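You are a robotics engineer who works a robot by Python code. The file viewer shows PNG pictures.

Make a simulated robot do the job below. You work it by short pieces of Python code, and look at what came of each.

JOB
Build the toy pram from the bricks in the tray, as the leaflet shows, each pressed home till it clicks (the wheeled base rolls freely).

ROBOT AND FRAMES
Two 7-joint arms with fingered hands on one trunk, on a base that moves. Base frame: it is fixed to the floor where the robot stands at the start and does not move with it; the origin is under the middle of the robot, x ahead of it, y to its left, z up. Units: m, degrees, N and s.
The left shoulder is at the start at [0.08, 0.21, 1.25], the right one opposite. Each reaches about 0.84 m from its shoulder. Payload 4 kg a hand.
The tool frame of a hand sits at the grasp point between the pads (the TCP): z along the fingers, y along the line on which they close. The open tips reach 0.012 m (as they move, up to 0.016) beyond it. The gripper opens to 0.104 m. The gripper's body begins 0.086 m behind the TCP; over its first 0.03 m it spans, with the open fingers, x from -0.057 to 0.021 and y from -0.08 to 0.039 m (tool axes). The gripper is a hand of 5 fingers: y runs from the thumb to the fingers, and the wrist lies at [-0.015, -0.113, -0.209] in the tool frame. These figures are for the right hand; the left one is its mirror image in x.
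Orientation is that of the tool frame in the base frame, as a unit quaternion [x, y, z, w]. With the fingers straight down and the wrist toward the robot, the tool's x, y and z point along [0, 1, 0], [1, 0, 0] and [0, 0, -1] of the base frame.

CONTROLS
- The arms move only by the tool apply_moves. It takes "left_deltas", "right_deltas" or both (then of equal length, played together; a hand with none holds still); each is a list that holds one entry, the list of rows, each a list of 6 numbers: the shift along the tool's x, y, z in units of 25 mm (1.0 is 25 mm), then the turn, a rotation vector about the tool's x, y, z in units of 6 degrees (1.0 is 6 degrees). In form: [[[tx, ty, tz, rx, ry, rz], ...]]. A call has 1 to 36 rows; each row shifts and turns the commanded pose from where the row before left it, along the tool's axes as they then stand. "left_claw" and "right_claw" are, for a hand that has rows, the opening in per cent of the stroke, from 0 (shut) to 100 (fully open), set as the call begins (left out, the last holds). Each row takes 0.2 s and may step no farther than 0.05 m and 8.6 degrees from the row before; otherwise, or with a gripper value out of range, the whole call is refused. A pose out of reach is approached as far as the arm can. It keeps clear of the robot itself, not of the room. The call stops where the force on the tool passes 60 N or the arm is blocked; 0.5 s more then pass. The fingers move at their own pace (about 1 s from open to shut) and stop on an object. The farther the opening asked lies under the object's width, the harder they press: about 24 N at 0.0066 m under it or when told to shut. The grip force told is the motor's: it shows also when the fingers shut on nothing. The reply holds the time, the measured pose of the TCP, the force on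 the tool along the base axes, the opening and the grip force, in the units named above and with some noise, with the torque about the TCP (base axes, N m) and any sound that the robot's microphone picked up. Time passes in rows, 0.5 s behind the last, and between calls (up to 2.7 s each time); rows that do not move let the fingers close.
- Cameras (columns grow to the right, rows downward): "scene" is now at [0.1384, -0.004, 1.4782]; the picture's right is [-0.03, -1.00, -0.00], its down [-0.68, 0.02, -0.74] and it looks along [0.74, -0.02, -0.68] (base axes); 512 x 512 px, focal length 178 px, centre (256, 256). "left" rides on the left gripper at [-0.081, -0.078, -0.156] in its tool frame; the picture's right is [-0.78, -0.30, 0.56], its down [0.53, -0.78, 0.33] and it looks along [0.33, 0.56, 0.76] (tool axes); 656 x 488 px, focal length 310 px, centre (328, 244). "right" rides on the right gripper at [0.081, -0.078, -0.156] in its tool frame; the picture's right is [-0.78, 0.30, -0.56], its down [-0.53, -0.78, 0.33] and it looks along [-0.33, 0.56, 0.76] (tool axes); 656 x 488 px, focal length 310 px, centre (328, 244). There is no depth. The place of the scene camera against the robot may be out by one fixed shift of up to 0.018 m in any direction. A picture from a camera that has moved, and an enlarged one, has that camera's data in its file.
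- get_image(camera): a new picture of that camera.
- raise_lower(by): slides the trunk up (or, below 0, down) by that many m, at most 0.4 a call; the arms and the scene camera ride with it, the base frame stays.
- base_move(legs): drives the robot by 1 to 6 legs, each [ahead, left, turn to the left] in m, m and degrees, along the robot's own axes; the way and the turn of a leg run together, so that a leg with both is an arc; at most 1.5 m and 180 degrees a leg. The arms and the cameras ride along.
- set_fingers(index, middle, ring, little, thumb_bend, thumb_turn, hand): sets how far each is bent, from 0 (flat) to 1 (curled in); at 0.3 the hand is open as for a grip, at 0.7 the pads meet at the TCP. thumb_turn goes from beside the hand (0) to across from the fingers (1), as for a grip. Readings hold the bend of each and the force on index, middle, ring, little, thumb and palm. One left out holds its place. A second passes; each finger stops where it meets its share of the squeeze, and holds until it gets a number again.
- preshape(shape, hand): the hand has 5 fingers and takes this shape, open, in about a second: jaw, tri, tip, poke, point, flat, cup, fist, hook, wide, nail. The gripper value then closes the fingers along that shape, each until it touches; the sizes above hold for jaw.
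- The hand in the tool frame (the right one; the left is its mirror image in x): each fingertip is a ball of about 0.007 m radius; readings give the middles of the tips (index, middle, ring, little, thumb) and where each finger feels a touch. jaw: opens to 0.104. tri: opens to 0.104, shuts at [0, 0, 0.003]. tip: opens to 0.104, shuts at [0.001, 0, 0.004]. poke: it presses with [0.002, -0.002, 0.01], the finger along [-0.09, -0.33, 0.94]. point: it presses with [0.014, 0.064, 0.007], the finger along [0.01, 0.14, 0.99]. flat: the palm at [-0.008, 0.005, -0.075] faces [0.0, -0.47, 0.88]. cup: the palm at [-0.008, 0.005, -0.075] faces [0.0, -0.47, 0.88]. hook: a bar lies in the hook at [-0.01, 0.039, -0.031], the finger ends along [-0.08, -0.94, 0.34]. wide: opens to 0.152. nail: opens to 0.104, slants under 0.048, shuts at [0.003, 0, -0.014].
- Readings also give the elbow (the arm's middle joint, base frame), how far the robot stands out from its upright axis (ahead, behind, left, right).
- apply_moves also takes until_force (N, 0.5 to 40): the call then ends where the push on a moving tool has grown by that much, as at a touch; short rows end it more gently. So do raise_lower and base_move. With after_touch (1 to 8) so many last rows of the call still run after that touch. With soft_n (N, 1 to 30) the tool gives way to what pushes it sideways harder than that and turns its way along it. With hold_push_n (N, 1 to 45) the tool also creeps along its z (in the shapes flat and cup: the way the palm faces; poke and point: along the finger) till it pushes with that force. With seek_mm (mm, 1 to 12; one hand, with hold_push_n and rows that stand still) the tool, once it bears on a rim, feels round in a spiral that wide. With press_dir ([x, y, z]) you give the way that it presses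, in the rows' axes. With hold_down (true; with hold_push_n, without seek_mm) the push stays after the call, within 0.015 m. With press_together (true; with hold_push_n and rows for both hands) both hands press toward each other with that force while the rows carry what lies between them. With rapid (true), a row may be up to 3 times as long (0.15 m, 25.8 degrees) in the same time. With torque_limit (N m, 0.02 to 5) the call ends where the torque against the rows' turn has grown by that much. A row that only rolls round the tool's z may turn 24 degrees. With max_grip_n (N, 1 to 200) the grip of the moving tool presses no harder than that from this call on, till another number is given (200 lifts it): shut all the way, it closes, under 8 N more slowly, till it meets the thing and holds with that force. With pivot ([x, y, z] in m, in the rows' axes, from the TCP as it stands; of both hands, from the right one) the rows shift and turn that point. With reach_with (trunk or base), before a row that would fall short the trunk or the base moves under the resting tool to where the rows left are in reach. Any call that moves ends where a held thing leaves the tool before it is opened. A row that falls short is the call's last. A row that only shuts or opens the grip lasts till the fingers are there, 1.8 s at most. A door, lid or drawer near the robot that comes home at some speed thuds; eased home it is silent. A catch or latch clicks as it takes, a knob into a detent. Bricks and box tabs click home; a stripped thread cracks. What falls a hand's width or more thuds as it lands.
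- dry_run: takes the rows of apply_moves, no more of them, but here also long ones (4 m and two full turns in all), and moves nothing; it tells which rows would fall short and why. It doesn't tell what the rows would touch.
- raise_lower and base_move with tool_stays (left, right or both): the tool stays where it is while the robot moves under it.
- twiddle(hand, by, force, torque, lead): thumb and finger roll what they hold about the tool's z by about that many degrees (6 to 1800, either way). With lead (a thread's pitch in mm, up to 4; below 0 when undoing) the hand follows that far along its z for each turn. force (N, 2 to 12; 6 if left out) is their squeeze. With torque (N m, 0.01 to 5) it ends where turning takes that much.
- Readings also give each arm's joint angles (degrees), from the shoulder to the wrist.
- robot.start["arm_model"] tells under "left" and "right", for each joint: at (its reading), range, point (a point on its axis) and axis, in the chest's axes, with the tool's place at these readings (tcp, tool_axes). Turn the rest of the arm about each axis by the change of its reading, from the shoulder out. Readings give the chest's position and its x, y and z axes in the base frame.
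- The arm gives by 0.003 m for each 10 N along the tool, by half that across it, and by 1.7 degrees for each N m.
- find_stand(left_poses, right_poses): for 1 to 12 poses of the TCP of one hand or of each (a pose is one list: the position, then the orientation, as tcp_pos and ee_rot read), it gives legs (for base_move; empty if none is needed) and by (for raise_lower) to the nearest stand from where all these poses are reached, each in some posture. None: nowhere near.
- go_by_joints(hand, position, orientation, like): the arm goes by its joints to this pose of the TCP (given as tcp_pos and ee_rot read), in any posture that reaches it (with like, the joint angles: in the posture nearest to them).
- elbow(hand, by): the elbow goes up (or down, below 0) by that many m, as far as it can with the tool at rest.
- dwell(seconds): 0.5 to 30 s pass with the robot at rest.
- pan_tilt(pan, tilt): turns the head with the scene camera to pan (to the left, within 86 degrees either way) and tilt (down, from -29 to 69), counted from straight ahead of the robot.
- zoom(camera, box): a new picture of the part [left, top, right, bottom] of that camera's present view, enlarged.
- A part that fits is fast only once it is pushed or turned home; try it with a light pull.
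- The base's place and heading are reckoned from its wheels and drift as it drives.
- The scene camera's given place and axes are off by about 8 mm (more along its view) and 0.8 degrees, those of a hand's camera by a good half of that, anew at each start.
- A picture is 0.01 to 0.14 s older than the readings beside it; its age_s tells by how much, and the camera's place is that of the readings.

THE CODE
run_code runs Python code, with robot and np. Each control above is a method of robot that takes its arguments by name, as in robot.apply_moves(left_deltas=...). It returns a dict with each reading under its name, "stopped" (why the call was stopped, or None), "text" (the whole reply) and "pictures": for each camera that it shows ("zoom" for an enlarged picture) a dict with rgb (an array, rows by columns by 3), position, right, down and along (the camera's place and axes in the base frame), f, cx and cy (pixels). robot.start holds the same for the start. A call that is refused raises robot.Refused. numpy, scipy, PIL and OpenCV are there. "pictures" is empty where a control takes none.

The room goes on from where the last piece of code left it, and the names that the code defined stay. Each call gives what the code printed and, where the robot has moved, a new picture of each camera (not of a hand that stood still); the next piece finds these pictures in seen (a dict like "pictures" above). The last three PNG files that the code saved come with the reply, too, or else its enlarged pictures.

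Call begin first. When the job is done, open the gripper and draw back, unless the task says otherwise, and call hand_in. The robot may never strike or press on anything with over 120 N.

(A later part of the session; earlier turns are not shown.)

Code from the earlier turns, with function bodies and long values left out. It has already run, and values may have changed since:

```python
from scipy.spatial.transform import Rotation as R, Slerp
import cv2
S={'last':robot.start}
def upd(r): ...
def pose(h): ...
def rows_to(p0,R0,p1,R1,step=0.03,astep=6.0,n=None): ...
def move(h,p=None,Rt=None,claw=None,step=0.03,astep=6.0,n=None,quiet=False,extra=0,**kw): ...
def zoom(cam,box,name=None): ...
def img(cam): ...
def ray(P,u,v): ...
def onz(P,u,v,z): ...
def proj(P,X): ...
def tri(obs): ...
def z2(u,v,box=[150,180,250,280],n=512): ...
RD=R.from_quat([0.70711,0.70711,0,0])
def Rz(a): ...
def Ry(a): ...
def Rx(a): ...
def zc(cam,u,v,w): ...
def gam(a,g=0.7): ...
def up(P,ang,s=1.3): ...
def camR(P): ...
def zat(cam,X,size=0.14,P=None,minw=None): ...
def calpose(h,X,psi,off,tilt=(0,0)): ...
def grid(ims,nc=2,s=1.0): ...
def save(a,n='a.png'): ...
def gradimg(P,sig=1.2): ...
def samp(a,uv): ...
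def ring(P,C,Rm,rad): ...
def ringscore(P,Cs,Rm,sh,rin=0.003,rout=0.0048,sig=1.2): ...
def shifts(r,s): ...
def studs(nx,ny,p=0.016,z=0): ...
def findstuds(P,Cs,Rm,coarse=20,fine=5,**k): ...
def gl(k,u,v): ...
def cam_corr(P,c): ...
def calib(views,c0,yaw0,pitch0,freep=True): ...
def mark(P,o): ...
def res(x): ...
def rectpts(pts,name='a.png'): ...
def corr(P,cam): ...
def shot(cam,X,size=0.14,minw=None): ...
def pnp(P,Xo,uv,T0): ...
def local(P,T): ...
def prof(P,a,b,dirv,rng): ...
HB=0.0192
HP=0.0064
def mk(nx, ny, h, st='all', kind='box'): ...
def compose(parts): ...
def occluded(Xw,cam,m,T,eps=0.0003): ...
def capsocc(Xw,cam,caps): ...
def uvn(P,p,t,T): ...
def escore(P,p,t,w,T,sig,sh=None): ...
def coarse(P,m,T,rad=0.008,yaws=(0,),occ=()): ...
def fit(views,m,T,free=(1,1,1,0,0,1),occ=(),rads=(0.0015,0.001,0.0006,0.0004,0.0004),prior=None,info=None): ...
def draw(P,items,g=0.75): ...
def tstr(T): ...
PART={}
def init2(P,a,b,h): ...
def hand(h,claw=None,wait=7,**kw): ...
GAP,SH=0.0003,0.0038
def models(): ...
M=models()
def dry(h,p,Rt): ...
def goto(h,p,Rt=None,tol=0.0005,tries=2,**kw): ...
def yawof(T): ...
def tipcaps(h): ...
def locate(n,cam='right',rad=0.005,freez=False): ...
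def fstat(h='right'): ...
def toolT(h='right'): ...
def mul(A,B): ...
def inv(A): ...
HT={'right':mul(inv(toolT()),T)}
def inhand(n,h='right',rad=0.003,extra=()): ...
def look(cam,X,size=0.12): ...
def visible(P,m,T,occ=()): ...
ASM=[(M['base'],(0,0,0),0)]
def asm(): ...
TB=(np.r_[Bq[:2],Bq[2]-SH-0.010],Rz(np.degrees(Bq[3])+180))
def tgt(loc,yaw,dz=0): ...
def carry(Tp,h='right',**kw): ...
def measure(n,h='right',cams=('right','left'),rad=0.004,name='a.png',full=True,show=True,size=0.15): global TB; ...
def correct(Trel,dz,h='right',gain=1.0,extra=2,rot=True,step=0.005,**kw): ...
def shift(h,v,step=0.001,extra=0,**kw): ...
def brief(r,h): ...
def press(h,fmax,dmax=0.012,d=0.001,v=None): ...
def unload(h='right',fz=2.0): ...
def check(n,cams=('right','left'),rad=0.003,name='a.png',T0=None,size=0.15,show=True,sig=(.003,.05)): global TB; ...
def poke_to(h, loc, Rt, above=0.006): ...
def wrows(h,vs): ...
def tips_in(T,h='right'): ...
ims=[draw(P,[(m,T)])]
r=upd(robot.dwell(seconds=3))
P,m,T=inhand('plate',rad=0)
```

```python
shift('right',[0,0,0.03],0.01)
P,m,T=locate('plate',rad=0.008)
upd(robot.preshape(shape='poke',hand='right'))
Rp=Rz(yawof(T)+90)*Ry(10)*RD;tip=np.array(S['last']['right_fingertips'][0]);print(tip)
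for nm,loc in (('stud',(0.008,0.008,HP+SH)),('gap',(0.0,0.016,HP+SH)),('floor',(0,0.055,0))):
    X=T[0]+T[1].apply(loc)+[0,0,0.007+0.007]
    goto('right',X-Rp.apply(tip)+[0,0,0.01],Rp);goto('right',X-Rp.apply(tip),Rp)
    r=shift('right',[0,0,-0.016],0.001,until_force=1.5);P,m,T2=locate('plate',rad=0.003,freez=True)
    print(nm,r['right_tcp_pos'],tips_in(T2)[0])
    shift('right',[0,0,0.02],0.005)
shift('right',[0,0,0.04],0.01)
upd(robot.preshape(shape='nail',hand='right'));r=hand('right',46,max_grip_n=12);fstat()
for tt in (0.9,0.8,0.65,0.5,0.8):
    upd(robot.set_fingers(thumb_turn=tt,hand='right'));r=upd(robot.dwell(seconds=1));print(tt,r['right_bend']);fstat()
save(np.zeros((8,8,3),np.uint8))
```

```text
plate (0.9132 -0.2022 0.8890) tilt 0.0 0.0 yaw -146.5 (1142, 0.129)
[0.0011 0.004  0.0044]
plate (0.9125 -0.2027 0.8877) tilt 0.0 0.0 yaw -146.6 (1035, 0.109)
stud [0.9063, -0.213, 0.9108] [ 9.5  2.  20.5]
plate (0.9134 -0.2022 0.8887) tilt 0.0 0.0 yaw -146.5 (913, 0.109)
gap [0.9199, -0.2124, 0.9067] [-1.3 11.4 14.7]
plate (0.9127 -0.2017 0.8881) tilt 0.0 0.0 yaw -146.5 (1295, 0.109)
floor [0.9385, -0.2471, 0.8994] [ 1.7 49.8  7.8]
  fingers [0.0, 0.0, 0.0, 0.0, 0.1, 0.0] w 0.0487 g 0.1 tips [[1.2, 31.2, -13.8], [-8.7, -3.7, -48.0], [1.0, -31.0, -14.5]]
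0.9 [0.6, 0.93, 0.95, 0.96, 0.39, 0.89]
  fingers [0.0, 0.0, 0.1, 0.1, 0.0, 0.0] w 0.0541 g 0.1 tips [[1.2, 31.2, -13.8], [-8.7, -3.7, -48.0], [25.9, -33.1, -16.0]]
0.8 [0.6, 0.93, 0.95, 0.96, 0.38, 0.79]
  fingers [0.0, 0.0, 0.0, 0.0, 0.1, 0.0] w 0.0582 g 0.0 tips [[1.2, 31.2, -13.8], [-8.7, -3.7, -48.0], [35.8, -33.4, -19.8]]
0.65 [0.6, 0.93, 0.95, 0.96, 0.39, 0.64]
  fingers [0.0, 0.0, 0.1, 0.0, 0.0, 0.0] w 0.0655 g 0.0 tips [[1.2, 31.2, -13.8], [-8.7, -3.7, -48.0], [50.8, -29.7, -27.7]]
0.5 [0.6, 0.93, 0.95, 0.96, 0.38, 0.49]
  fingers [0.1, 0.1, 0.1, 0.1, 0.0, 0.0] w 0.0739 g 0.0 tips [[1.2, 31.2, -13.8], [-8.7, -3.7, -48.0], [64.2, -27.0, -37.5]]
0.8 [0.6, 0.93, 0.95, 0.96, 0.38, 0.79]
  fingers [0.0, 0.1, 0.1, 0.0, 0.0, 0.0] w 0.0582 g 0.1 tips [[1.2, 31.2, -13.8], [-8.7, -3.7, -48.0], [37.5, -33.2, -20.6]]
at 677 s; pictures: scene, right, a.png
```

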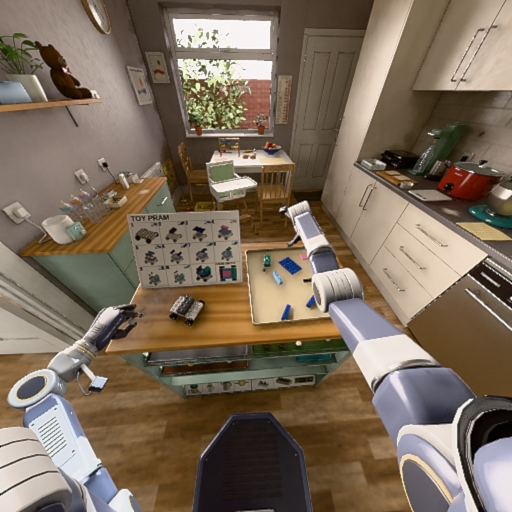

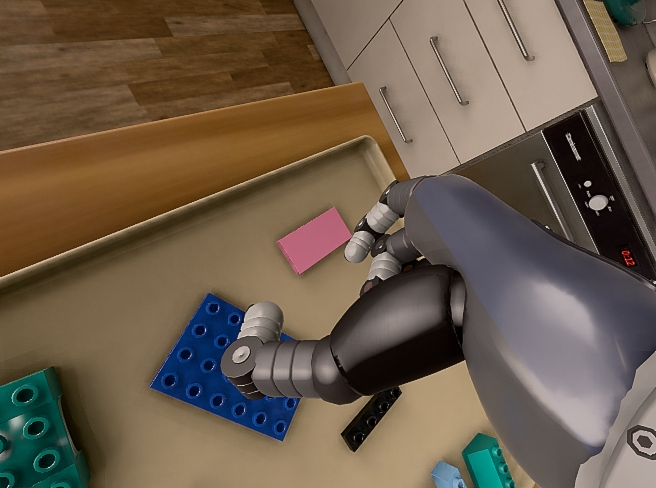

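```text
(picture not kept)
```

```python
upd(robot.preshape(shape='nail',hand='right'));r=hand('right',35,wait=10);fstat()
T=PART['plate'][1];Rg=Rz(yawof(T)+135)*RD
def nailmid(h='right'):
    tp=np.array(S['last'][h+'_fingertips']);return (tp[0]+tp[4])/2
CN=np.array([0.0015,-0.0003,-0.0148])
move('right',T[0]+[0,0,0.07]-Rg.apply(CN),Rg,quiet=True)
goto('right',T[0]+[0,0,0.032]-Rg.apply(CN),Rg)
def servo_to(n,loc,dpsi,C,z,its=2,tilt=R.identity(),tol=0.0006,freez=True):
    # put tool point C at loc (part frame), z over the part's underside, by relative moves
    for i in range(its+1):
        P,m,T=locate(n,rad=0.004,freez=freez);Tt=toolT()
        Rg=Rz(yawof(T)+dpsi)*RD*tilt;X=T[0]+T[1].apply([loc[0],loc[1],z])-Rg.apply(C)
        e=X-Tt[0];print('  err',(e*1000).round(1))
        if i==its or (np.linalg.norm(e[:2])<tol and abs(e[2])<0.0015):break
        upd(robot.apply_moves(right_deltas=[rows_to(Tt[0],Tt[1],X,Rg,0.005,2)+[[0]*6]*2]))
    return P,m,T
P,m,T=servo_to('plate',(0,0),135,CN,0.0215,its=3)
r=shift('right',[0,0,-0.012],0.001,until_force=2);brief(r,'right');fstat()
r=hand('right',None,wait=6,hold_push_n=3);brief(r,'right');fstat()
P,m,T=locate('plate',rad=0.003,freez=True);print(tips_in(T))
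save(grid([gam(shot('right',T[0]+[0,0,.01],0.08)['rgb']),gam(shot('left',T[0]+[0,0,.01],0.1)['rgb'])]))
```

```text
fingers [0.0, 0.0, 0.0, 0.0, 0.0, 0.0] w 0.0368 g 0.0 tips [[2.0, 25.1, -14.5], [-8.7, -3.7, -48.0], [1.8, -27.3, -15.1]]
plate (0.9146 -0.2034 0.8886) tilt 0.0 0.0 yaw -146.5 (997, 0.11)
  err [  1.7  -2.4 -10. ]
plate (0.9142 -0.2023 0.8880) tilt 0.0 0.0 yaw -146.5 (881, 0.11)
  err [1.  0.5 0.7]
plate (0.9139 -0.2031 0.8884) tilt 0.0 0.0 yaw -146.4 (860, 0.109)
  err [-0.2  0.1  0.1]
right t 689.8 pos [0.9156, -0.203, 0.8921] F [0.6, -0.2, 0.9] w 0.0362 g 0.1 stop: stopped in row 8 (right hand): the force on the tool changed by as much as was asked; the commanded pose now l
  fingers [0.7, 0.0, 0.0, 0.1, 0.0, 0.0] w 0.0362 g 0.1 tips [[2.0, 25.1, -14.5], [-8.7, -3.7, -48.0], [1.4, -25.9, -15.2]]
right t 691.5 pos [0.9138, -0.2029, 0.8916] F [0.0, 0.2, 2.4] w 0.0375 g 0.1 stop: 
  fingers [0.0, 0.0, 0.0, 0.1, 3.2, 0.0] w 0.0375 g 0.1 tips [[2.1, 25.9, -14.4], [-8.7, -3.7, -48.0], [1.0, -26.4, -14.9]]
plate (0.9146 -0.2028 0.8881) tilt 0.0 0.0 yaw -146.5 (843, 0.11)
[[-19.3  16.7  17.2]
 [  9.4   3.5  50.6]
 [ 18.4 -19.6  17.6]]
at 691 s; pictures: scene, right, a.png
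```

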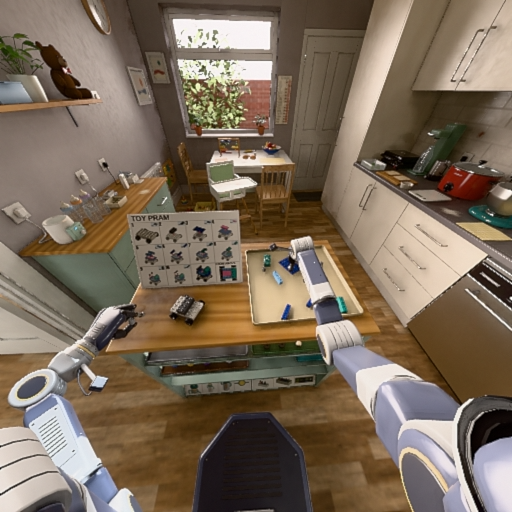

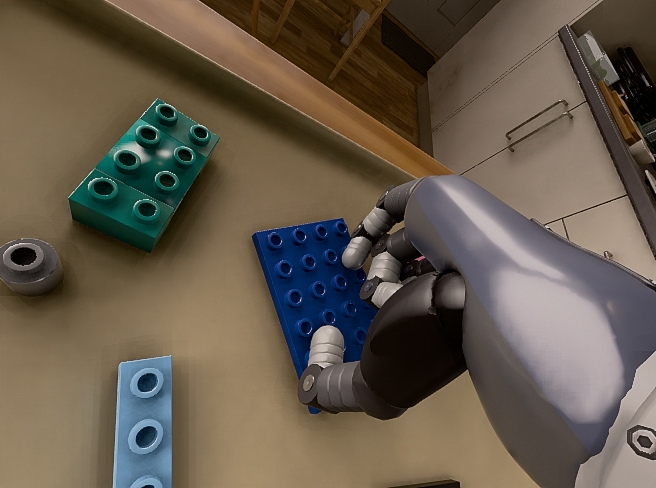

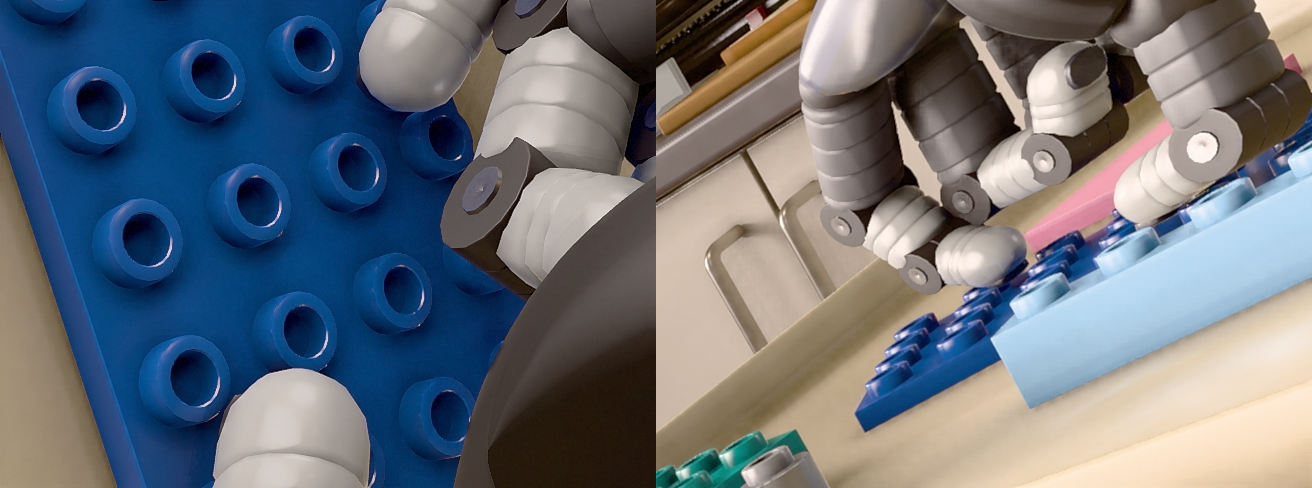

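```python
r=hand('right',0,wait=10,max_grip_n=5,hold_push_n=3);brief(r,'right');fstat()
P,m,T=locate('plate',rad=0.003,freez=True);print(tips_in(T));HT['right']=mul(inv(toolT()),T)
ims=[gam(shot('right',T[0]+[0,0,.01],0.08)['rgb'])]
if r['right_width']>0.022:
    r=shift('right',[0,0,0.012],0.004,extra=1);brief(r,'right');fstat()
    P,m,T=inhand('plate',rad=0.003);print(tips_in(T))
    ims.append(draw(P,[(m,T)]))
save(grid(ims))
```

```text
right t 693.8 pos [0.9144, -0.2032, 0.8915] F [-1.3, 0.5, 3.1] w 0.0263 g 5.3 stop: 
  fingers [6.0, 0.0, 0.0, 0.0, 8.2, 0.0] w 0.0263 g 5.3 tips [[1.6, 19.9, -14.2], [-9.7, -2.6, -57.0], [2.6, -21.6, -15.0]]
plate (0.9136 -0.2035 0.8878) tilt 0.0 0.0 yaw -146.3 (790, 0.11)
[[-14.9  13.8  16. ]
 [  9.1   5.9  58.7]
 [ 13.5 -16.5  16.8]]
right t 694.8 pos [0.9147, -0.2042, 0.9] F [0.0, 0.0, 1.3] w 0.0256 g 3.1 stop: 
  fingers [3.7, 0.0, 0.0, 0.0, 3.8, 0.1] w 0.0256 g 3.1 tips [[3.4, 20.2, -12.9], [-8.9, -4.2, -53.7], [2.6, -21.6, -15.0]]
held (0.9135 -0.2029 0.8991) tilt -0.2 -0.2 yaw -146.4 (780, 0.124) in tool [ 1.2 -0.8  1.8]
[[-16.3  13.4  14.8]
 [ 10.    4.7  55.4]
 [ 13.7 -15.8  16.7]]
at 695 s; pictures: scene, right, a.png
```

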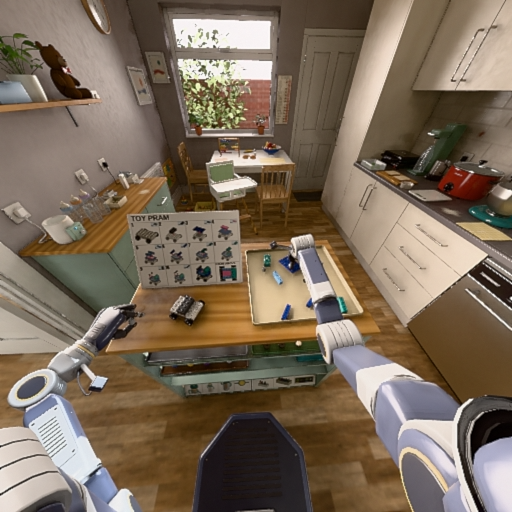

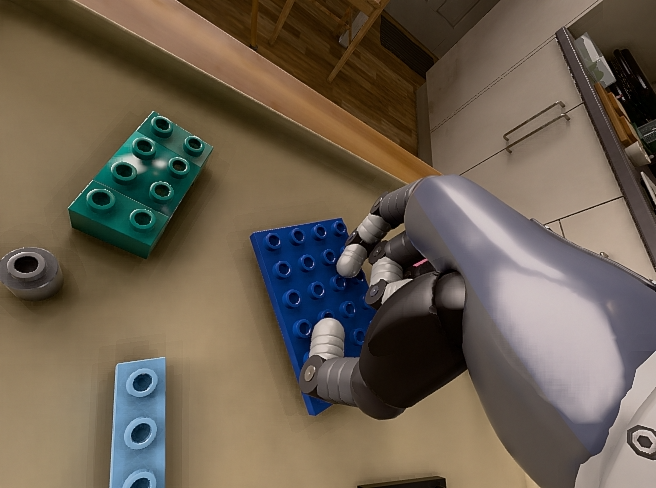

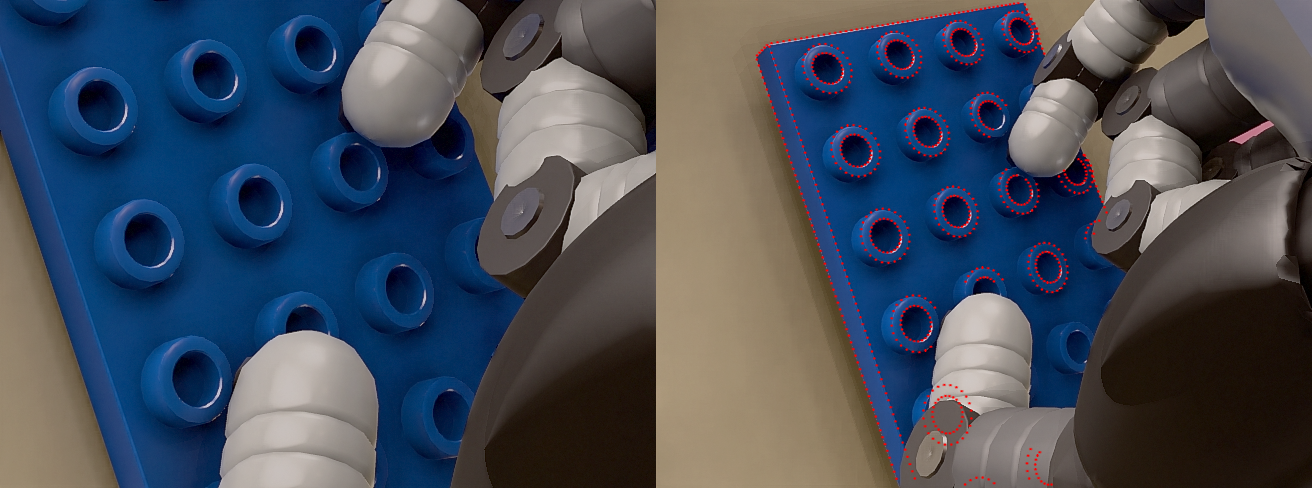

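```python
for i in range(3):
    r=upd(robot.dwell(seconds=5));fstat()
    P,m,T=inhand('plate',rad=0)
print(tips_in(T))
save(cv2.resize(draw(P,[(m,T)]),None,fx=.6,fy=.6))
```

```text
fingers [3.2, 0.0, 0.0, 0.0, 3.2, 0.1] w 0.0256 g 2.9 tips [[1.3, 19.7, -12.7], [-8.9, -4.0, -53.3], [1.8, -22.1, -14.2]]
held (0.9134 -0.2035 0.8990) tilt 0.8 -0.0 yaw -145.7 (783, 0.1) in tool [ 0.5 -0.9  1.9]
  fingers [3.2, 0.1, 0.1, 0.0, 3.2, 0.0] w 0.0256 g 2.9 tips [[1.3, 19.7, -12.7], [-8.9, -4.0, -53.3], [1.8, -22.1, -14.2]]
held (0.9133 -0.2035 0.8990) tilt 0.8 -0.1 yaw -145.7 (777, 0.122) in tool [ 0.5 -0.9  1.9]
  fingers [3.2, 0.0, 0.0, 0.0, 3.2, 0.0] w 0.0256 g 2.8 tips [[1.3, 19.7, -12.7], [-8.9, -4.0, -53.3], [1.8, -22.1, -14.2]]
held (0.9134 -0.2035 0.8990) tilt 0.8 0.0 yaw -145.7 (782, 0.109) in tool [ 0.5 -0.9  1.9]
[[-14.8  14.5  14.4]
 [  9.2   5.2  55.1]
 [ 13.8 -15.9  16.3]]
at 710 s; pictures: scene, a.png
```

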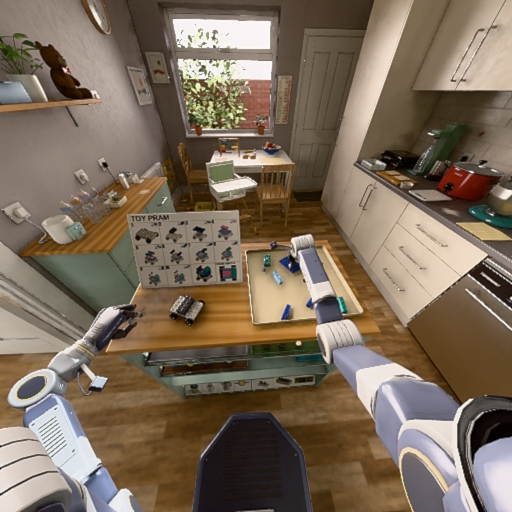

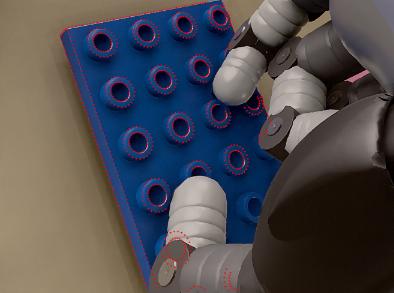

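```python
LOC,YAW=(0,0,0.010+HB),180
def cmove(p,yaw,h='right',step=0.012):
    Tt=mul((np.array(p,float),Rz(yaw)),inv(HT[h]));r=move(h,Tt[0],Tt[1],step=step,astep=3,quiet=True)
    if r['stopped']: raise RuntimeError(r['stopped'])
    return r
cmove([0.913,-0.2035,0.925],-145.7,step=0.006)
cmove([0.73,-0.08,0.925],-130)
cmove([0.70,0.08,0.93],-112)
cmove([0.70,0.09,0.96],-112,step=0.008)
Tg=tgt(LOC,YAW,0.022);cmove(Tg[0],yawof(Tg));fstat()
carry(tgt(LOC,YAW,0.016),step=0.005)
S.pop('TBleft',None)
Trel=measure('plate',rad=0.006,size=0.18)
```

```text
fingers [2.8, 0.1, 0.1, 0.0, 2.8, 0.0] w 0.0256 g 3.4 tips [[1.3, 19.7, -12.7], [-8.9, -4.0, -53.3], [1.0, -22.0, -14.4]]
right base (0.6953 0.2204 0.9075) tilt -0.1 0.3 yaw 68.4 (460, 0.146) | alone: off [-0.13 -0.65 14.02] [-0.5  2.2 -0.6] (814, 0.13)
left base (0.6958 0.2210 0.9058) tilt -0.0 0.1 yaw 68.1 (962, 0.139)
OFF mm [-0.17 -0.56 14.21] deg [-0.6  2.4 -0.7] (1522, 0.135) in tool [ 0.6 -0.9  1.4]
at 725 s; pictures: scene, right, a.png
```

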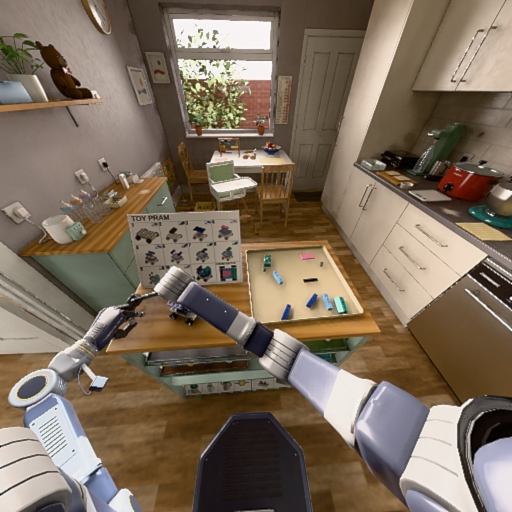

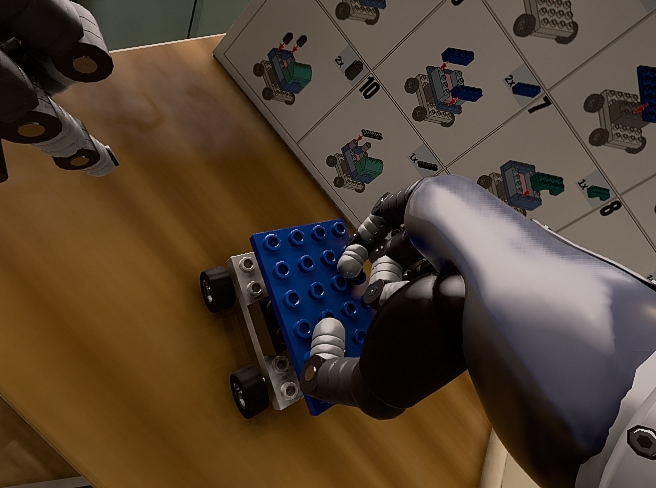

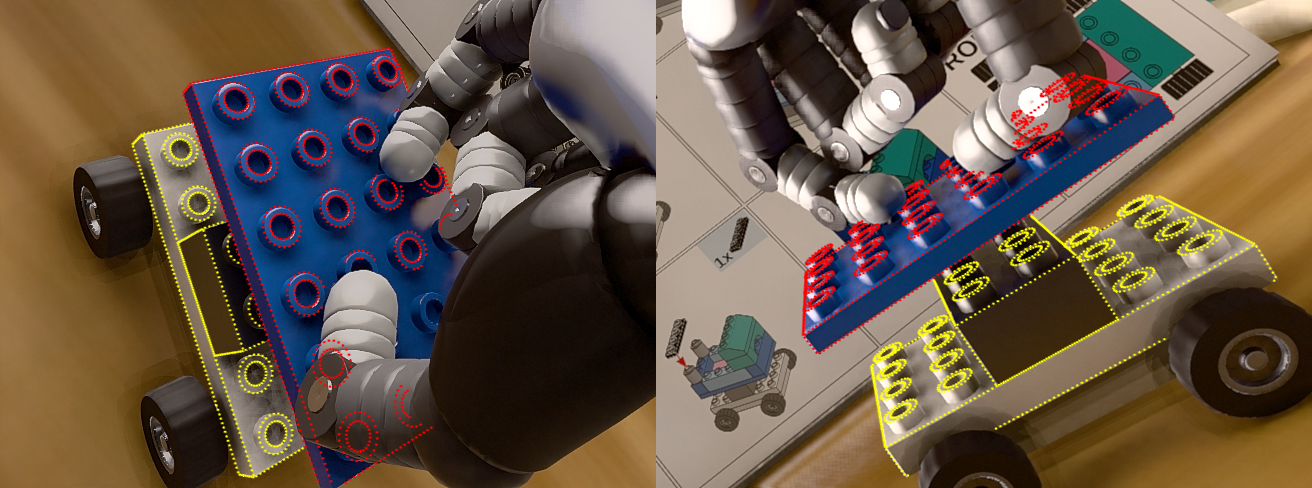

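```python
def align(n,Trel,zs=(0.008,0.006,0.0052),tol=0.35,maxit=6,**kw):
    for i in range(maxit):
        z=zs[min(i,len(zs)-1)];correct(Trel,z,h=kw.get('h','right'),rot=kw.pop('rot',True) if False else True);Trel=measure(n,rad=0.002,show=False,**kw)
        off=(Trel[0]-LOC)*1000;rot=(Trel[1]*Rz(-YAW)).as_rotvec(degrees=True)
        if i>=len(zs)-2 and np.abs(off[:2]).max()<tol and abs(rot[2])<0.6 and np.abs(rot[:2]).max()<1.2 and off[2]<zs[-1]*1000+1.5:break
    return Trel
Trel=align('plate',Trel,size=0.18)
r=shift('right',[0,0,-0.008],0.0005,until_force=3);brief(r,'right');fstat()
Trel=measure('plate',rad=0.002,size=0.18)
```

```text
right base (0.6954 0.2221 0.9067) tilt -0.2 0.3 yaw 68.4 (389, 0.149) | alone: off [-0.35 -0.08  7.75] [-0.2  0.1  0.7] (828, 0.132)
left base (0.6956 0.2210 0.9058) tilt -0.1 0.1 yaw 68.1 (855, 0.135)
OFF mm [-0.39  0.05  8.  ] deg [-0.2  0.3  0.6] (1473, 0.133) in tool [ 0.6 -1.5  1.3]
right base (0.6947 0.2214 0.9057) tilt -0.1 0.4 yaw 68.3 (338, 0.142) | alone: off [0.12 0.33 5.94] [-0.  -0.4  0.2] (823, 0.13)
left base (0.6957 0.2209 0.9058) tilt -0.2 -0.1 yaw 68.3 (834, 0.134)
OFF mm [0.04 0.49 6.3 ] deg [-0.1  0.   0.1] (1458, 0.132) in tool [ 0.6 -1.6  1.1]
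right base (0.6955 0.2216 0.9073) tilt -0.2 0.4 yaw 68.3 (335, 0.138) | alone: off [-0.6   0.09  4.54] [-0.  -0.3  0.2] (828, 0.131)
left base (0.6958 0.2208 0.9058) tilt -0.3 -0.1 yaw 68.3 (770, 0.132)
OFF mm [-0.67  0.25  4.86] deg [-0.  -0.   0.1] (1465, 0.134) in tool [ 0.6 -1.5  1.2]
right base (0.6953 0.2218 0.9063) tilt -0.2 0.3 yaw 68.4 (348, 0.149) | alone: off [ 0.66 -0.69  4.66] [ 0.  -0.3 -0.3] (827, 0.132)
left base (0.6957 0.2207 0.9058) tilt -0.2 -0.1 yaw 68.4 (795, 0.13)
OFF mm [ 0.61 -0.51  5.02] deg [ 0.1  0.1 -0.4] (1423, 0.133) in tool [ 0.7 -1.6  1.1]
right base (0.6953 0.2208 0.9077) tilt -0.2 0.2 yaw 68.4 (335, 0.144) | alone: off [0.36 0.5  4.83] [ 0.1 -0.1  0.1] (822, 0.131)
left base (0.6957 0.2209 0.9058) tilt -0.1 -0.2 yaw 68.4 (790, 0.132)
OFF mm [0.27 0.71 5.27] deg [0.1 0.3 0. ] (1448, 0.132) in tool [ 0.7 -1.6  1. ]
right base (0.6954 0.2217 0.9062) tilt -0.2 0.3 yaw 68.4 (325, 0.143) | alone: off [-0.53 -0.03  4.9 ] [-0.2 -0.7  0.2] (826, 0.133)
left base (0.6958 0.2209 0.9058) tilt -0.2 -0.1 yaw 68.4 (811, 0.136)
OFF mm [-0.64  0.22  5.41] deg [-0.2 -0.3  0. ] (1453, 0.133) in tool [ 0.7 -1.6  1. ]
right t 732.7 pos [0.697, 0.2221, 0.9417] F [-0.9, 0.3, -0.5] w 0.0251 g 3.6 stop: stopped in row 9 (right hand): the force on the tool changed by as much as was asked; the commanded pose now l
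  fingers [4.3, 0.0, 0.0, 0.0, 4.1, 0.0] w 0.0251 g 3.6 tips [[2.8, 18.7, -13.7], [-8.9, -4.3, -53.8], [1.7, -21.8, -15.5]]
right base (0.6961 0.2215 0.9059) tilt -0.2 0.2 yaw 68.9 (334, 0.149) | alone: off [ 0.03 -0.23  3.16] [-0.3 -1.1  0.1] (830, 0.133)
left base (0.6962 0.2212 0.9060) tilt -0.3 -0.2 yaw 69.0 (701, 0.133)
OFF mm [-0.01 -0.14  3.37] deg [-0.3 -0.9  0.1] (1455, 0.134) in tool [ 1.  -1.5  1.4]
at 733 s; pictures: scene, right, a.png
```

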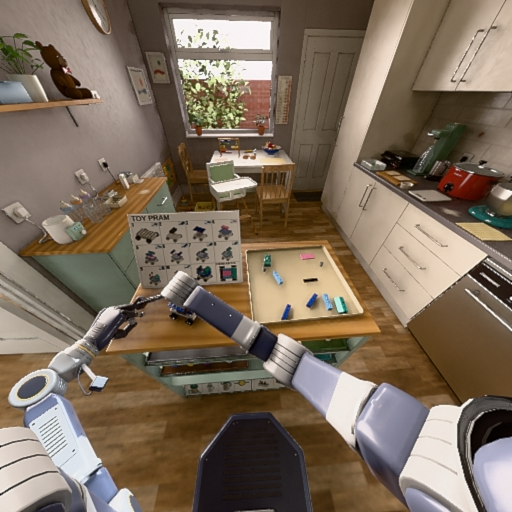

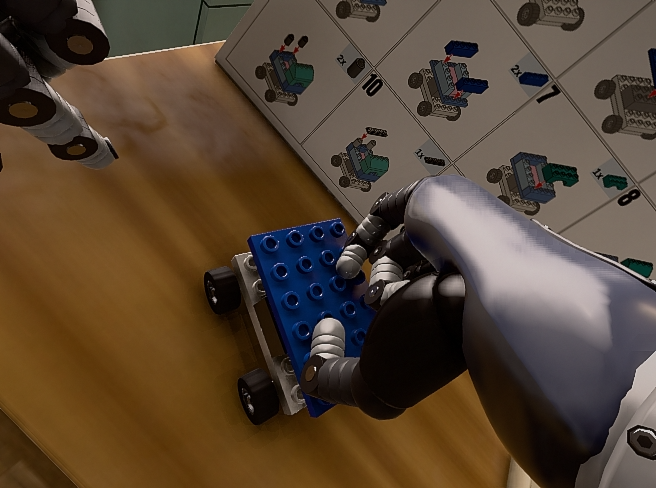

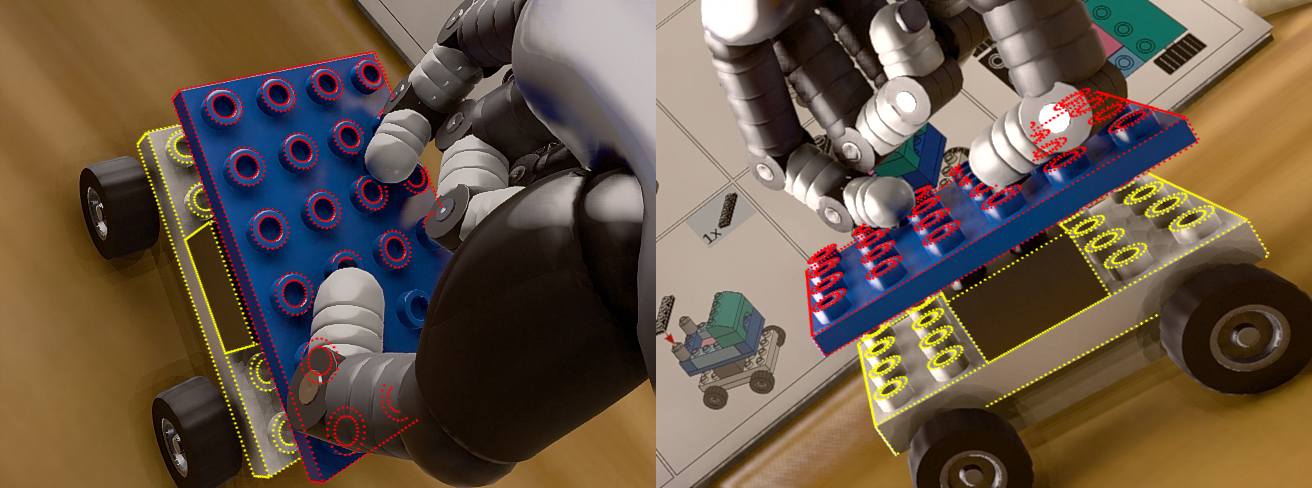

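```python
r=press('right',28,dmax=0.03,d=0.002);fstat()
Trel=check('plate',rad=0.004,size=0.18)
```

```text
2.0 z 0.9415 F [0.3, 0.7, 3.6] w 0.0255 [5.2, 0.1] 5.8 [] 
4.0 z 0.9412 F [-0.7, -0.2, 5.0] w 0.0257 [5.9, 0.0] 6.9 [] 
6.0 z 0.9413 F [-0.6, -0.4, 7.2] w 0.026 [7.1, 0.1] 9.2 [] 
8.0 z 0.941 F [-0.9, 0.6, 9.5] w 0.0263 [8.6, 0.0] 11.1 [] 
10.0 z 0.941 F [-0.8, 1.4, 13.7] w 0.0265 [10.4, 0.0] 13.3 [] 
12.0 z 0.9408 F [-2.1, 1.4, 15.1] w 0.0267 [12.1, 0.0] 14.6 [] 
14.0 z 0.9386 F [-1.8, 0.2, 18.1] w 0.0267 [14.4, 0.0] 16.3 [] 
16.0 z 0.9408 F [-2.1, 0.5, 18.0] w 0.0266 [16.6, 0.1] 18.8 [] 
18.0 z 0.9388 F [-2.9, 1.8, 21.9] w 0.0267 [17.5, 0.0] 23.2 [] 
20.0 z 0.9387 F [-1.7, 2.0, 25.2] w 0.027 [17.9, 0.1] 27.2 [] 
22.0 z 0.9386 F [-1.6, 1.7, 27.6] w 0.027 [18.4, 0.0] 31.5 [] 
24.0 z 0.9386 F [-3.1, 0.9, 28.5] w 0.027 [18.8, 0.0] 33.7 [] 
  fingers [18.8, 0.0, 0.1, 0.1, 33.7, 0.0] w 0.027 g 5.3 tips [[1.5, 20.1, -13.9], [-9.0, -2.8, -56.7], [1.8, -22.3, -15.8]]
right base (0.6973 0.2247 0.9065) tilt -0.1 -0.4 yaw 69.2 (319, 0.142)
left base (0.6972 0.2250 0.9071) tilt -0.4 -0.1 yaw 68.9 (610, 0.136)
OFF mm [-0.06  0.33  1.46] deg [-0.2 -1.5 -0.8] (1232, 0.132)
at 742 s; pictures: scene, right, a.png
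```

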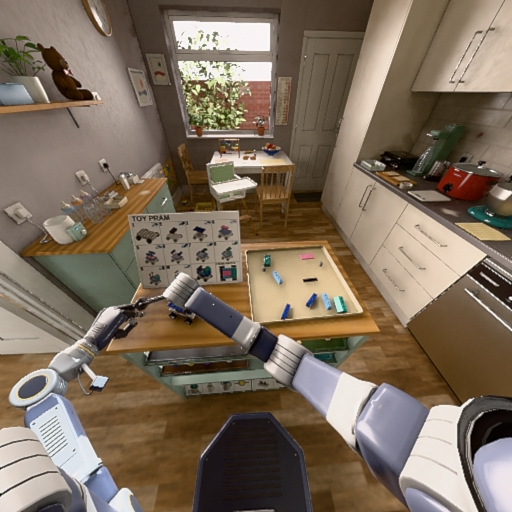

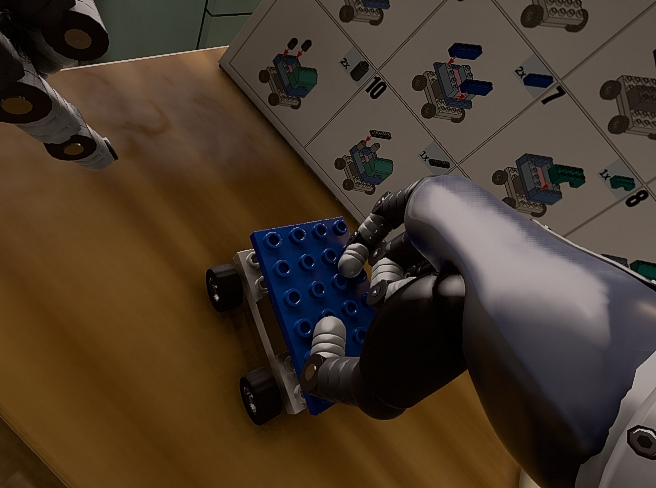

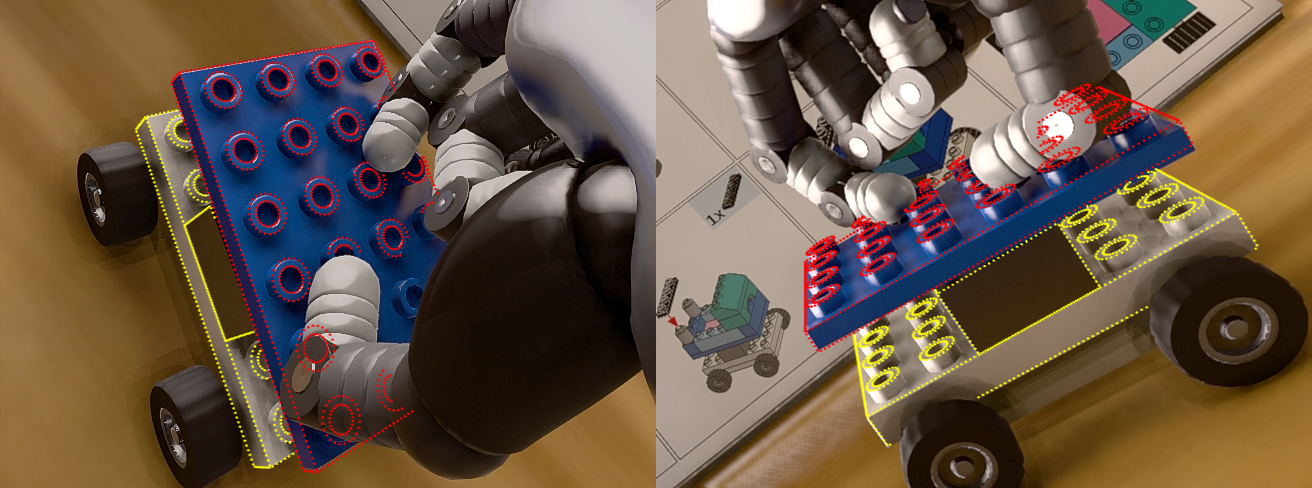

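```python
unload();hand('right',38,wait=8,max_grip_n=12);shift('right',[0,0,0.045],0.006,extra=1)
Trel=check('plate',rad=0.005,size=0.18,show=False)
upd(robot.preshape(shape='poke',hand='right'));r=hand('right',None,wait=5);print(r['right_fingertips'][0])
def Rpoke(psi,h='right',lean=0):
    d=np.array([-0.09 if h=='right' else 0.09,-0.33,0.94]);d/=np.linalg.norm(d)
    ax=np.cross(d,[0,0,1]);Rt=R.from_rotvec(ax/np.linalg.norm(ax)*np.arccos(d[2]))
    return Rz(psi)*Ry(lean)*RD*Rt
Rp=Rpoke(yawof(TB)-90);print(Rp.apply([-0.09,-0.33,0.94]),dry('right',TB[0]+[0,0,0.06],Rp))
PK=np.array([0.002,0.004,0.0045])
goto('right',TB[0]+[0,0,0.085],Rp)
poke_to('right',(0,0,0.010+HB+HP+0.002),Rp,0.010)
Trel=check('plate',rad=0.005,size=0.18,T0=Trel);print(tips_in(TB)[0])
```

```text
right t 745.5 pos [0.6988, 0.2206, 0.9384] F [-1.9, 0.9, 1.4] w 0.0254 g 4.5 stop: 
right base (0.7022 0.2252 0.9074) tilt -0.1 -0.4 yaw 67.8 (127, 0.141)
left base (0.7004 0.2248 0.9066) tilt -0.4 0.0 yaw 65.0 (574, 0.108)
OFF mm [-0.22  0.57  0.67] deg [ 0.1 -1.4 -0.5] (1159, 0.164)
[0.0016, -0.0002, 0.0029]
[ 0.     -0.     -1.0003] every row is in reach
right base (0.7018 0.2253 0.9053) tilt 1.1 -0.4 yaw 65.2 (381, 0.12)
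left base (0.7004 0.2249 0.9066) tilt -0.4 0.1 yaw 65.0 (552, 0.127)
OFF mm [0.01 0.35 0.9 ] deg [-0.6 -2.2 -0.6] (1677, 0.141)
[-0.6  4.2 54.5]
at 759 s; pictures: scene, right, a.png
```

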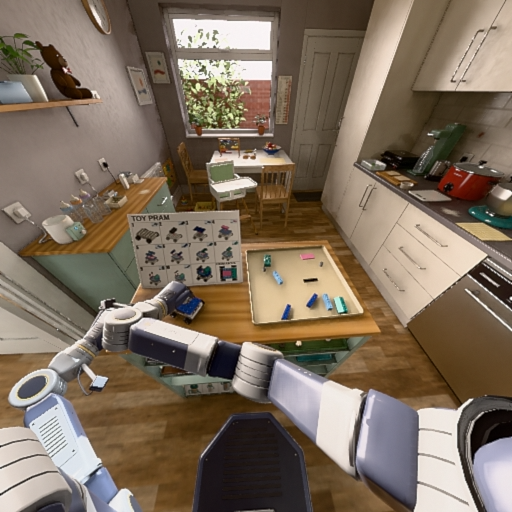

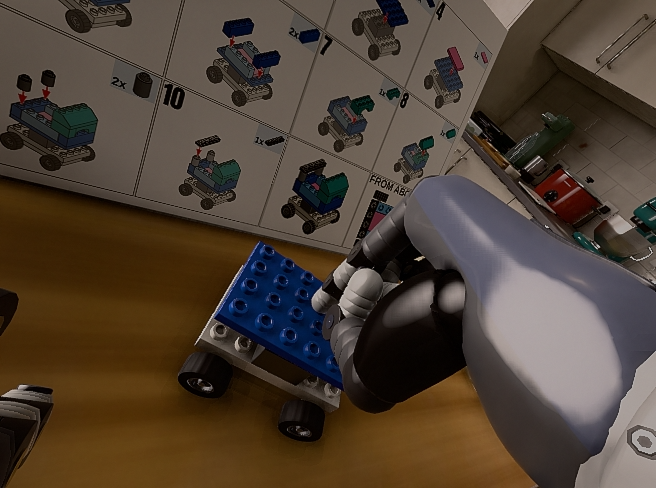

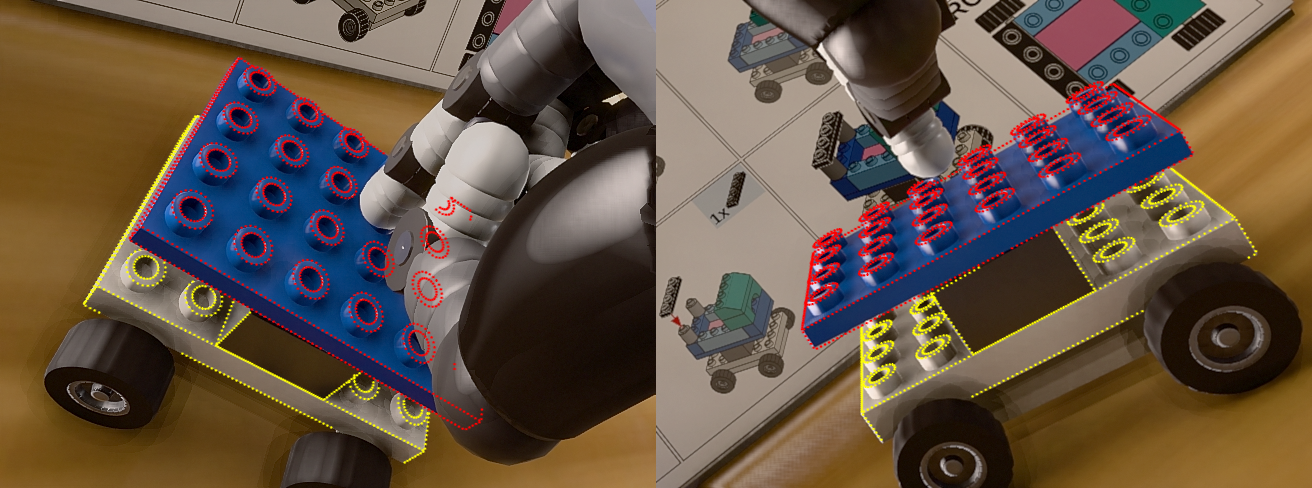

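```python
print(img('right')['position'])
LOBS=(np.array([0.625,0.385,0.945]),Rz(-25)*Ry(-48)*RD);move('left',*LOBS)
def tip_over(loc,h='right',gap=0.004):
    Tt=toolT(h);tp=Tt[0]+Tt[1].apply(S['last'][h+'_fingertips'][0])
    e=TB[0]+TB[1].apply(loc)+[0,0,0.007+gap]-tp;return shift(h,e,0.003,extra=2)
tip_over((0,0,0.010+HB+HP+0.001),gap=0.005)
r=shift('right',[0,0,-0.012],0.001,until_force=2.5);brief(r,'right');print(tips_in(TB)[0])
r=press('right',34,dmax=0.036,d=0.002);print(tips_in(TB)[0],r['right_fingertips'][0])
save(grid([gam(look('left',TB[0]+[0,0,0.03],0.14)['rgb'])],1))
```

```text
[0.6063 0.3351 1.0931]
left t 759.9 pos [0.6237, 0.386, 0.9465] F [-0.3, -0.2, -0.8] w 0.0 g 0.1 stop: 
right t 762.4 pos [0.7005, 0.2247, 0.9561] F [0.0, 0.0, -0.6] w 0.0 g 0.0 stop: stopped in row 5 (right hand): the force on the tool changed by as much as was asked; the commanded pose now l
[ 1.4  2.7 48.3]
2.0 z 0.9555 F [0.0, 0.7, -0.6] w 0.0 [0.0, 0.0] 0.0 [] 
4.0 z 0.9531 F [-1.1, -0.8, 0.2] w 0.0 [1.1, 0.1] 0.1 [] 
6.0 z 0.951 F [-2.1, 0.0, 2.4] w 0.0 [4.5, 0.0] 0.1 [] 
8.0 z 0.9515 F [-2.1, 0.6, 3.9] w 0.0 [7.1, 0.0] 0.1 [] 
10.0 z 0.9512 F [-2.3, 0.7, 8.1] w 0.0 [10.6, 0.0] 0.0 [] 
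12.0 z 0.9511 F [-2.5, 0.5, 10.6] w 0.0 [13.4, 0.0] 0.0 [] 
14.0 z 0.951 F [-4.1, 1.6, 14.0] w 0.0 [16.1, 0.0] 0.0 [] 
16.0 z 0.9515 F [-2.5, 1.0, 15.0] w 0.0 [17.2, 0.0] 0.0 [] 
18.0 z 0.9523 F [-1.7, 0.9, 19.0] w 0.0 [25.3, 0.0] 0.0 [] 
20.0 z 0.9503 F [-1.6, 0.5, 21.1] w 0.0 [21.0, 0.1] 0.1 ['heard: click'] 
[ 1.6  1.5 42.7] [0.0016, 0.0006, 0.0029]
at 770 s; pictures: scene, right, left, a.png
```

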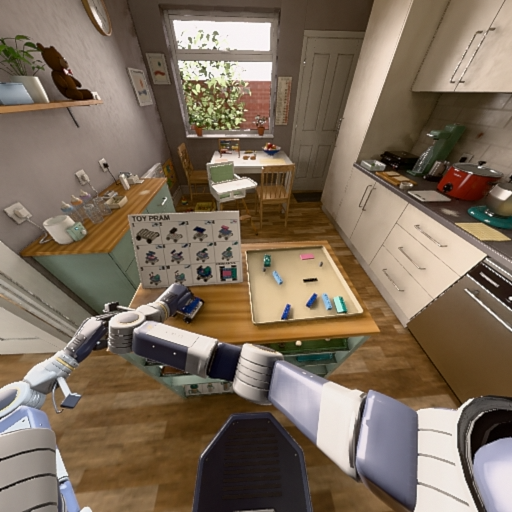

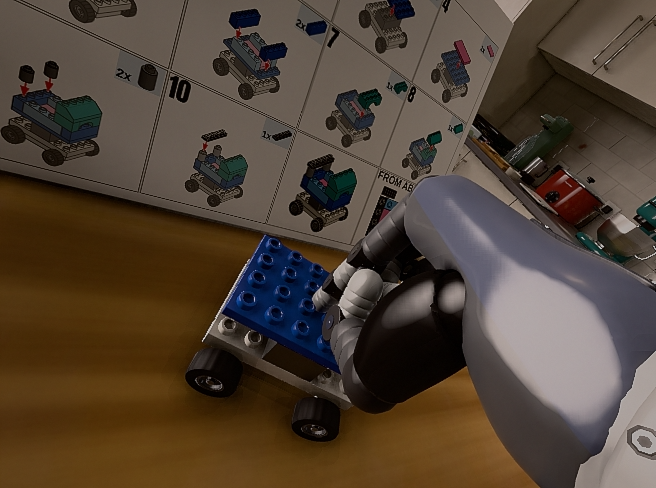

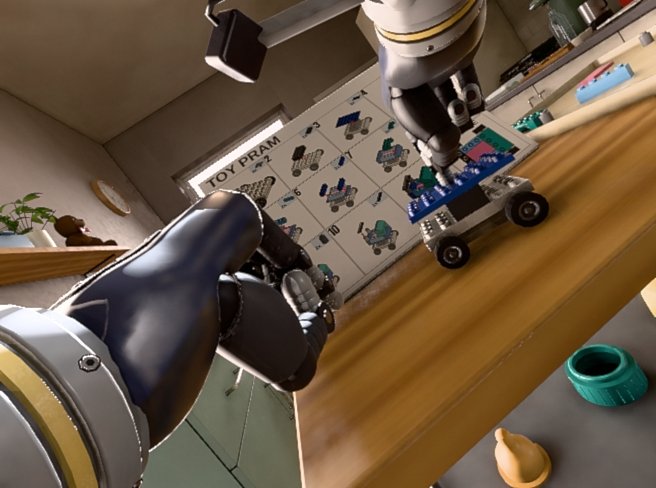

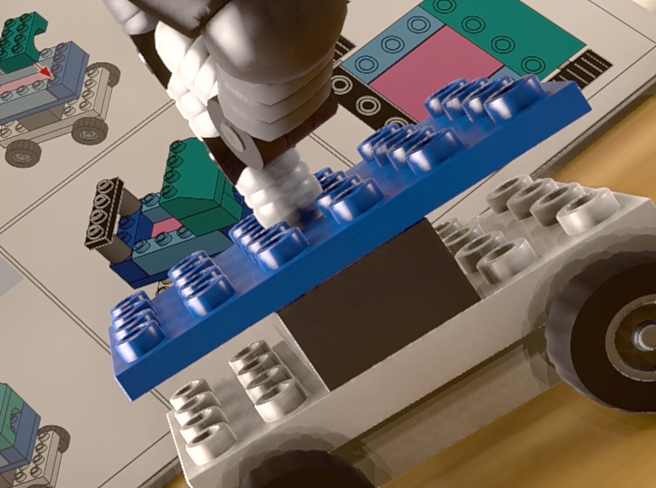

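```python
shift('right',[0,0,0.022],0.002);shift('right',[0,0,0.04],0.01,extra=2)
S.pop('TBleft',None)
Trel=check('plate',rad=0.006,size=0.18,T0=(np.array(LOC,float),Rz(YAW)),name='b.png')
ASM.append((M['plate'],LOC,YAW))
move('right',[0.72,0.0,1.02],RD,quiet=True)
upd(robot.preshape(shape='nail',hand='right'));hand('right',41)
def nailpick(n,claw,dpsi=90,loc=(0,0),grip=5):
    T=PART[n][1];Rg=Rz(yawof(T)+dpsi)*RD
    move('right',T[0]+[0,0,0.08]-Rg.apply(CN),Rg,claw=claw,quiet=True)
    goto('right',T[0]+[0,0,0.035]-Rg.apply(CN),Rg)
    P,m,T=servo_to(n,loc,dpsi,CN,0.02,its=3,freez=n!='pink')
    r=shift('right',[0,0,-0.018],0.001,until_force=2);brief(r,'right')
    r=hand('right',None,wait=6,hold_push_n=3);fstat()
    P,m,T=locate(n,rad=0.003,freez=n!='pink');print(tips_in(T))
    r=hand('right',0,wait=10,max_grip_n=grip,hold_push_n=3);brief(r,'right');fstat()
    P,m,T=locate(n,rad=0.003,freez=n!='pink');print(tips_in(T));HT['right']=mul(inv(toolT()),T)
    r=shift('right',[0,0,0.014],0.005,extra=1);brief(r,'right');fstat()
    P,m,T=inhand(n,rad=0.002);return P,m,T
P,m,T=nailpick('pink',41)
save(draw(P,[(m,T)]))
```

```text
right base (0.7019 0.2251 0.9056) tilt 1.1 -0.5 yaw 65.8 (363, 0.137)
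left base (0.6985 0.2255 0.9069) tilt 1.1 -0.5 yaw 65.6 (635, 0.131)
OFF mm [0.18 0.23 0.42] deg [-0.9  0.2 -0.3] (2219, 0.137)
pink (0.9715 -0.3004 0.8890) tilt 0.0 0.0 yaw -83.4 (185, 0.038)
  err [  3.1   0.8 -13.8]
pink (0.9717 -0.3009 0.8890) tilt 0.0 0.0 yaw -83.4 (158, 0.039)
  err [-0.2 -0.8  0.4]
pink (0.9705 -0.2992 0.8890) tilt 0.0 0.0 yaw -83.4 (163, 0.1)
  err [-0.8  0.8  0. ]
pink (0.9712 -0.2981 0.8890) tilt 0.0 0.0 yaw -83.1 (169, 0.038)
  err [ 1.7  0.2 -0.7]
right t 793.7 pos [0.9725, -0.3018, 0.8821] F [-0.3, 0.1, 1.5] w 0.0419 g 0.0 stop: stopped in row 17 (right hand): the force on the tool changed by as much as was asked; the commanded pose now 
  fingers [2.6, 0.0, 0.0, 0.0, 0.0, 0.0] w 0.0423 g 0.0 tips [[0.8, 28.3, -14.0], [-9.0, -4.0, -46.9], [-0.1, -29.0, -14.8]]
pink (0.9726 -0.3000 0.8890) tilt 0.0 0.0 yaw -83.3 (178, 0.038)
[[  0.9  27.    7.6]
 [ 10.6  -5.3  40.4]
 [  1.8 -30.3   8.2]]
right t 797.7 pos [0.9704, -0.301, 0.8823] F [-1.4, -0.4, 2.8] w 0.0274 g 4.9 stop: 
  fingers [7.1, 0.0, 0.0, 0.0, 7.1, 0.0] w 0.0274 g 4.9 tips [[2.6, 20.2, -13.6], [-9.1, -3.7, -57.5], [2.1, -23.1, -14.9]]
pink (0.9686 -0.3001 0.8890) tilt 0.0 0.0 yaw -82.5 (133, 0.043)
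[[ -0.3  21.6   6. ]
 [ 11.   -2.4  50. ]
 [ -0.5 -21.7   7.5]]
right t 798.7 pos [0.9711, -0.3034, 0.8947] F [-0.1, -0.4, -0.1] w 0.0271 g 4.8 stop: 
  fingers [4.9, 0.0, 0.1, 0.1, 4.9, 0.0] w 0.0271 g 4.8 tips [[2.6, 20.2, -13.6], [-9.1, -3.7, -57.5], [2.1, -23.1, -14.9]]
held (0.9685 -0.3005 0.8993) tilt 0.8 -3.1 yaw -82.8 (140, 0.042) in tool [ 2.  -0.9 -6.1]
at 799 s; pictures: scene, right, b.png, a.png
```

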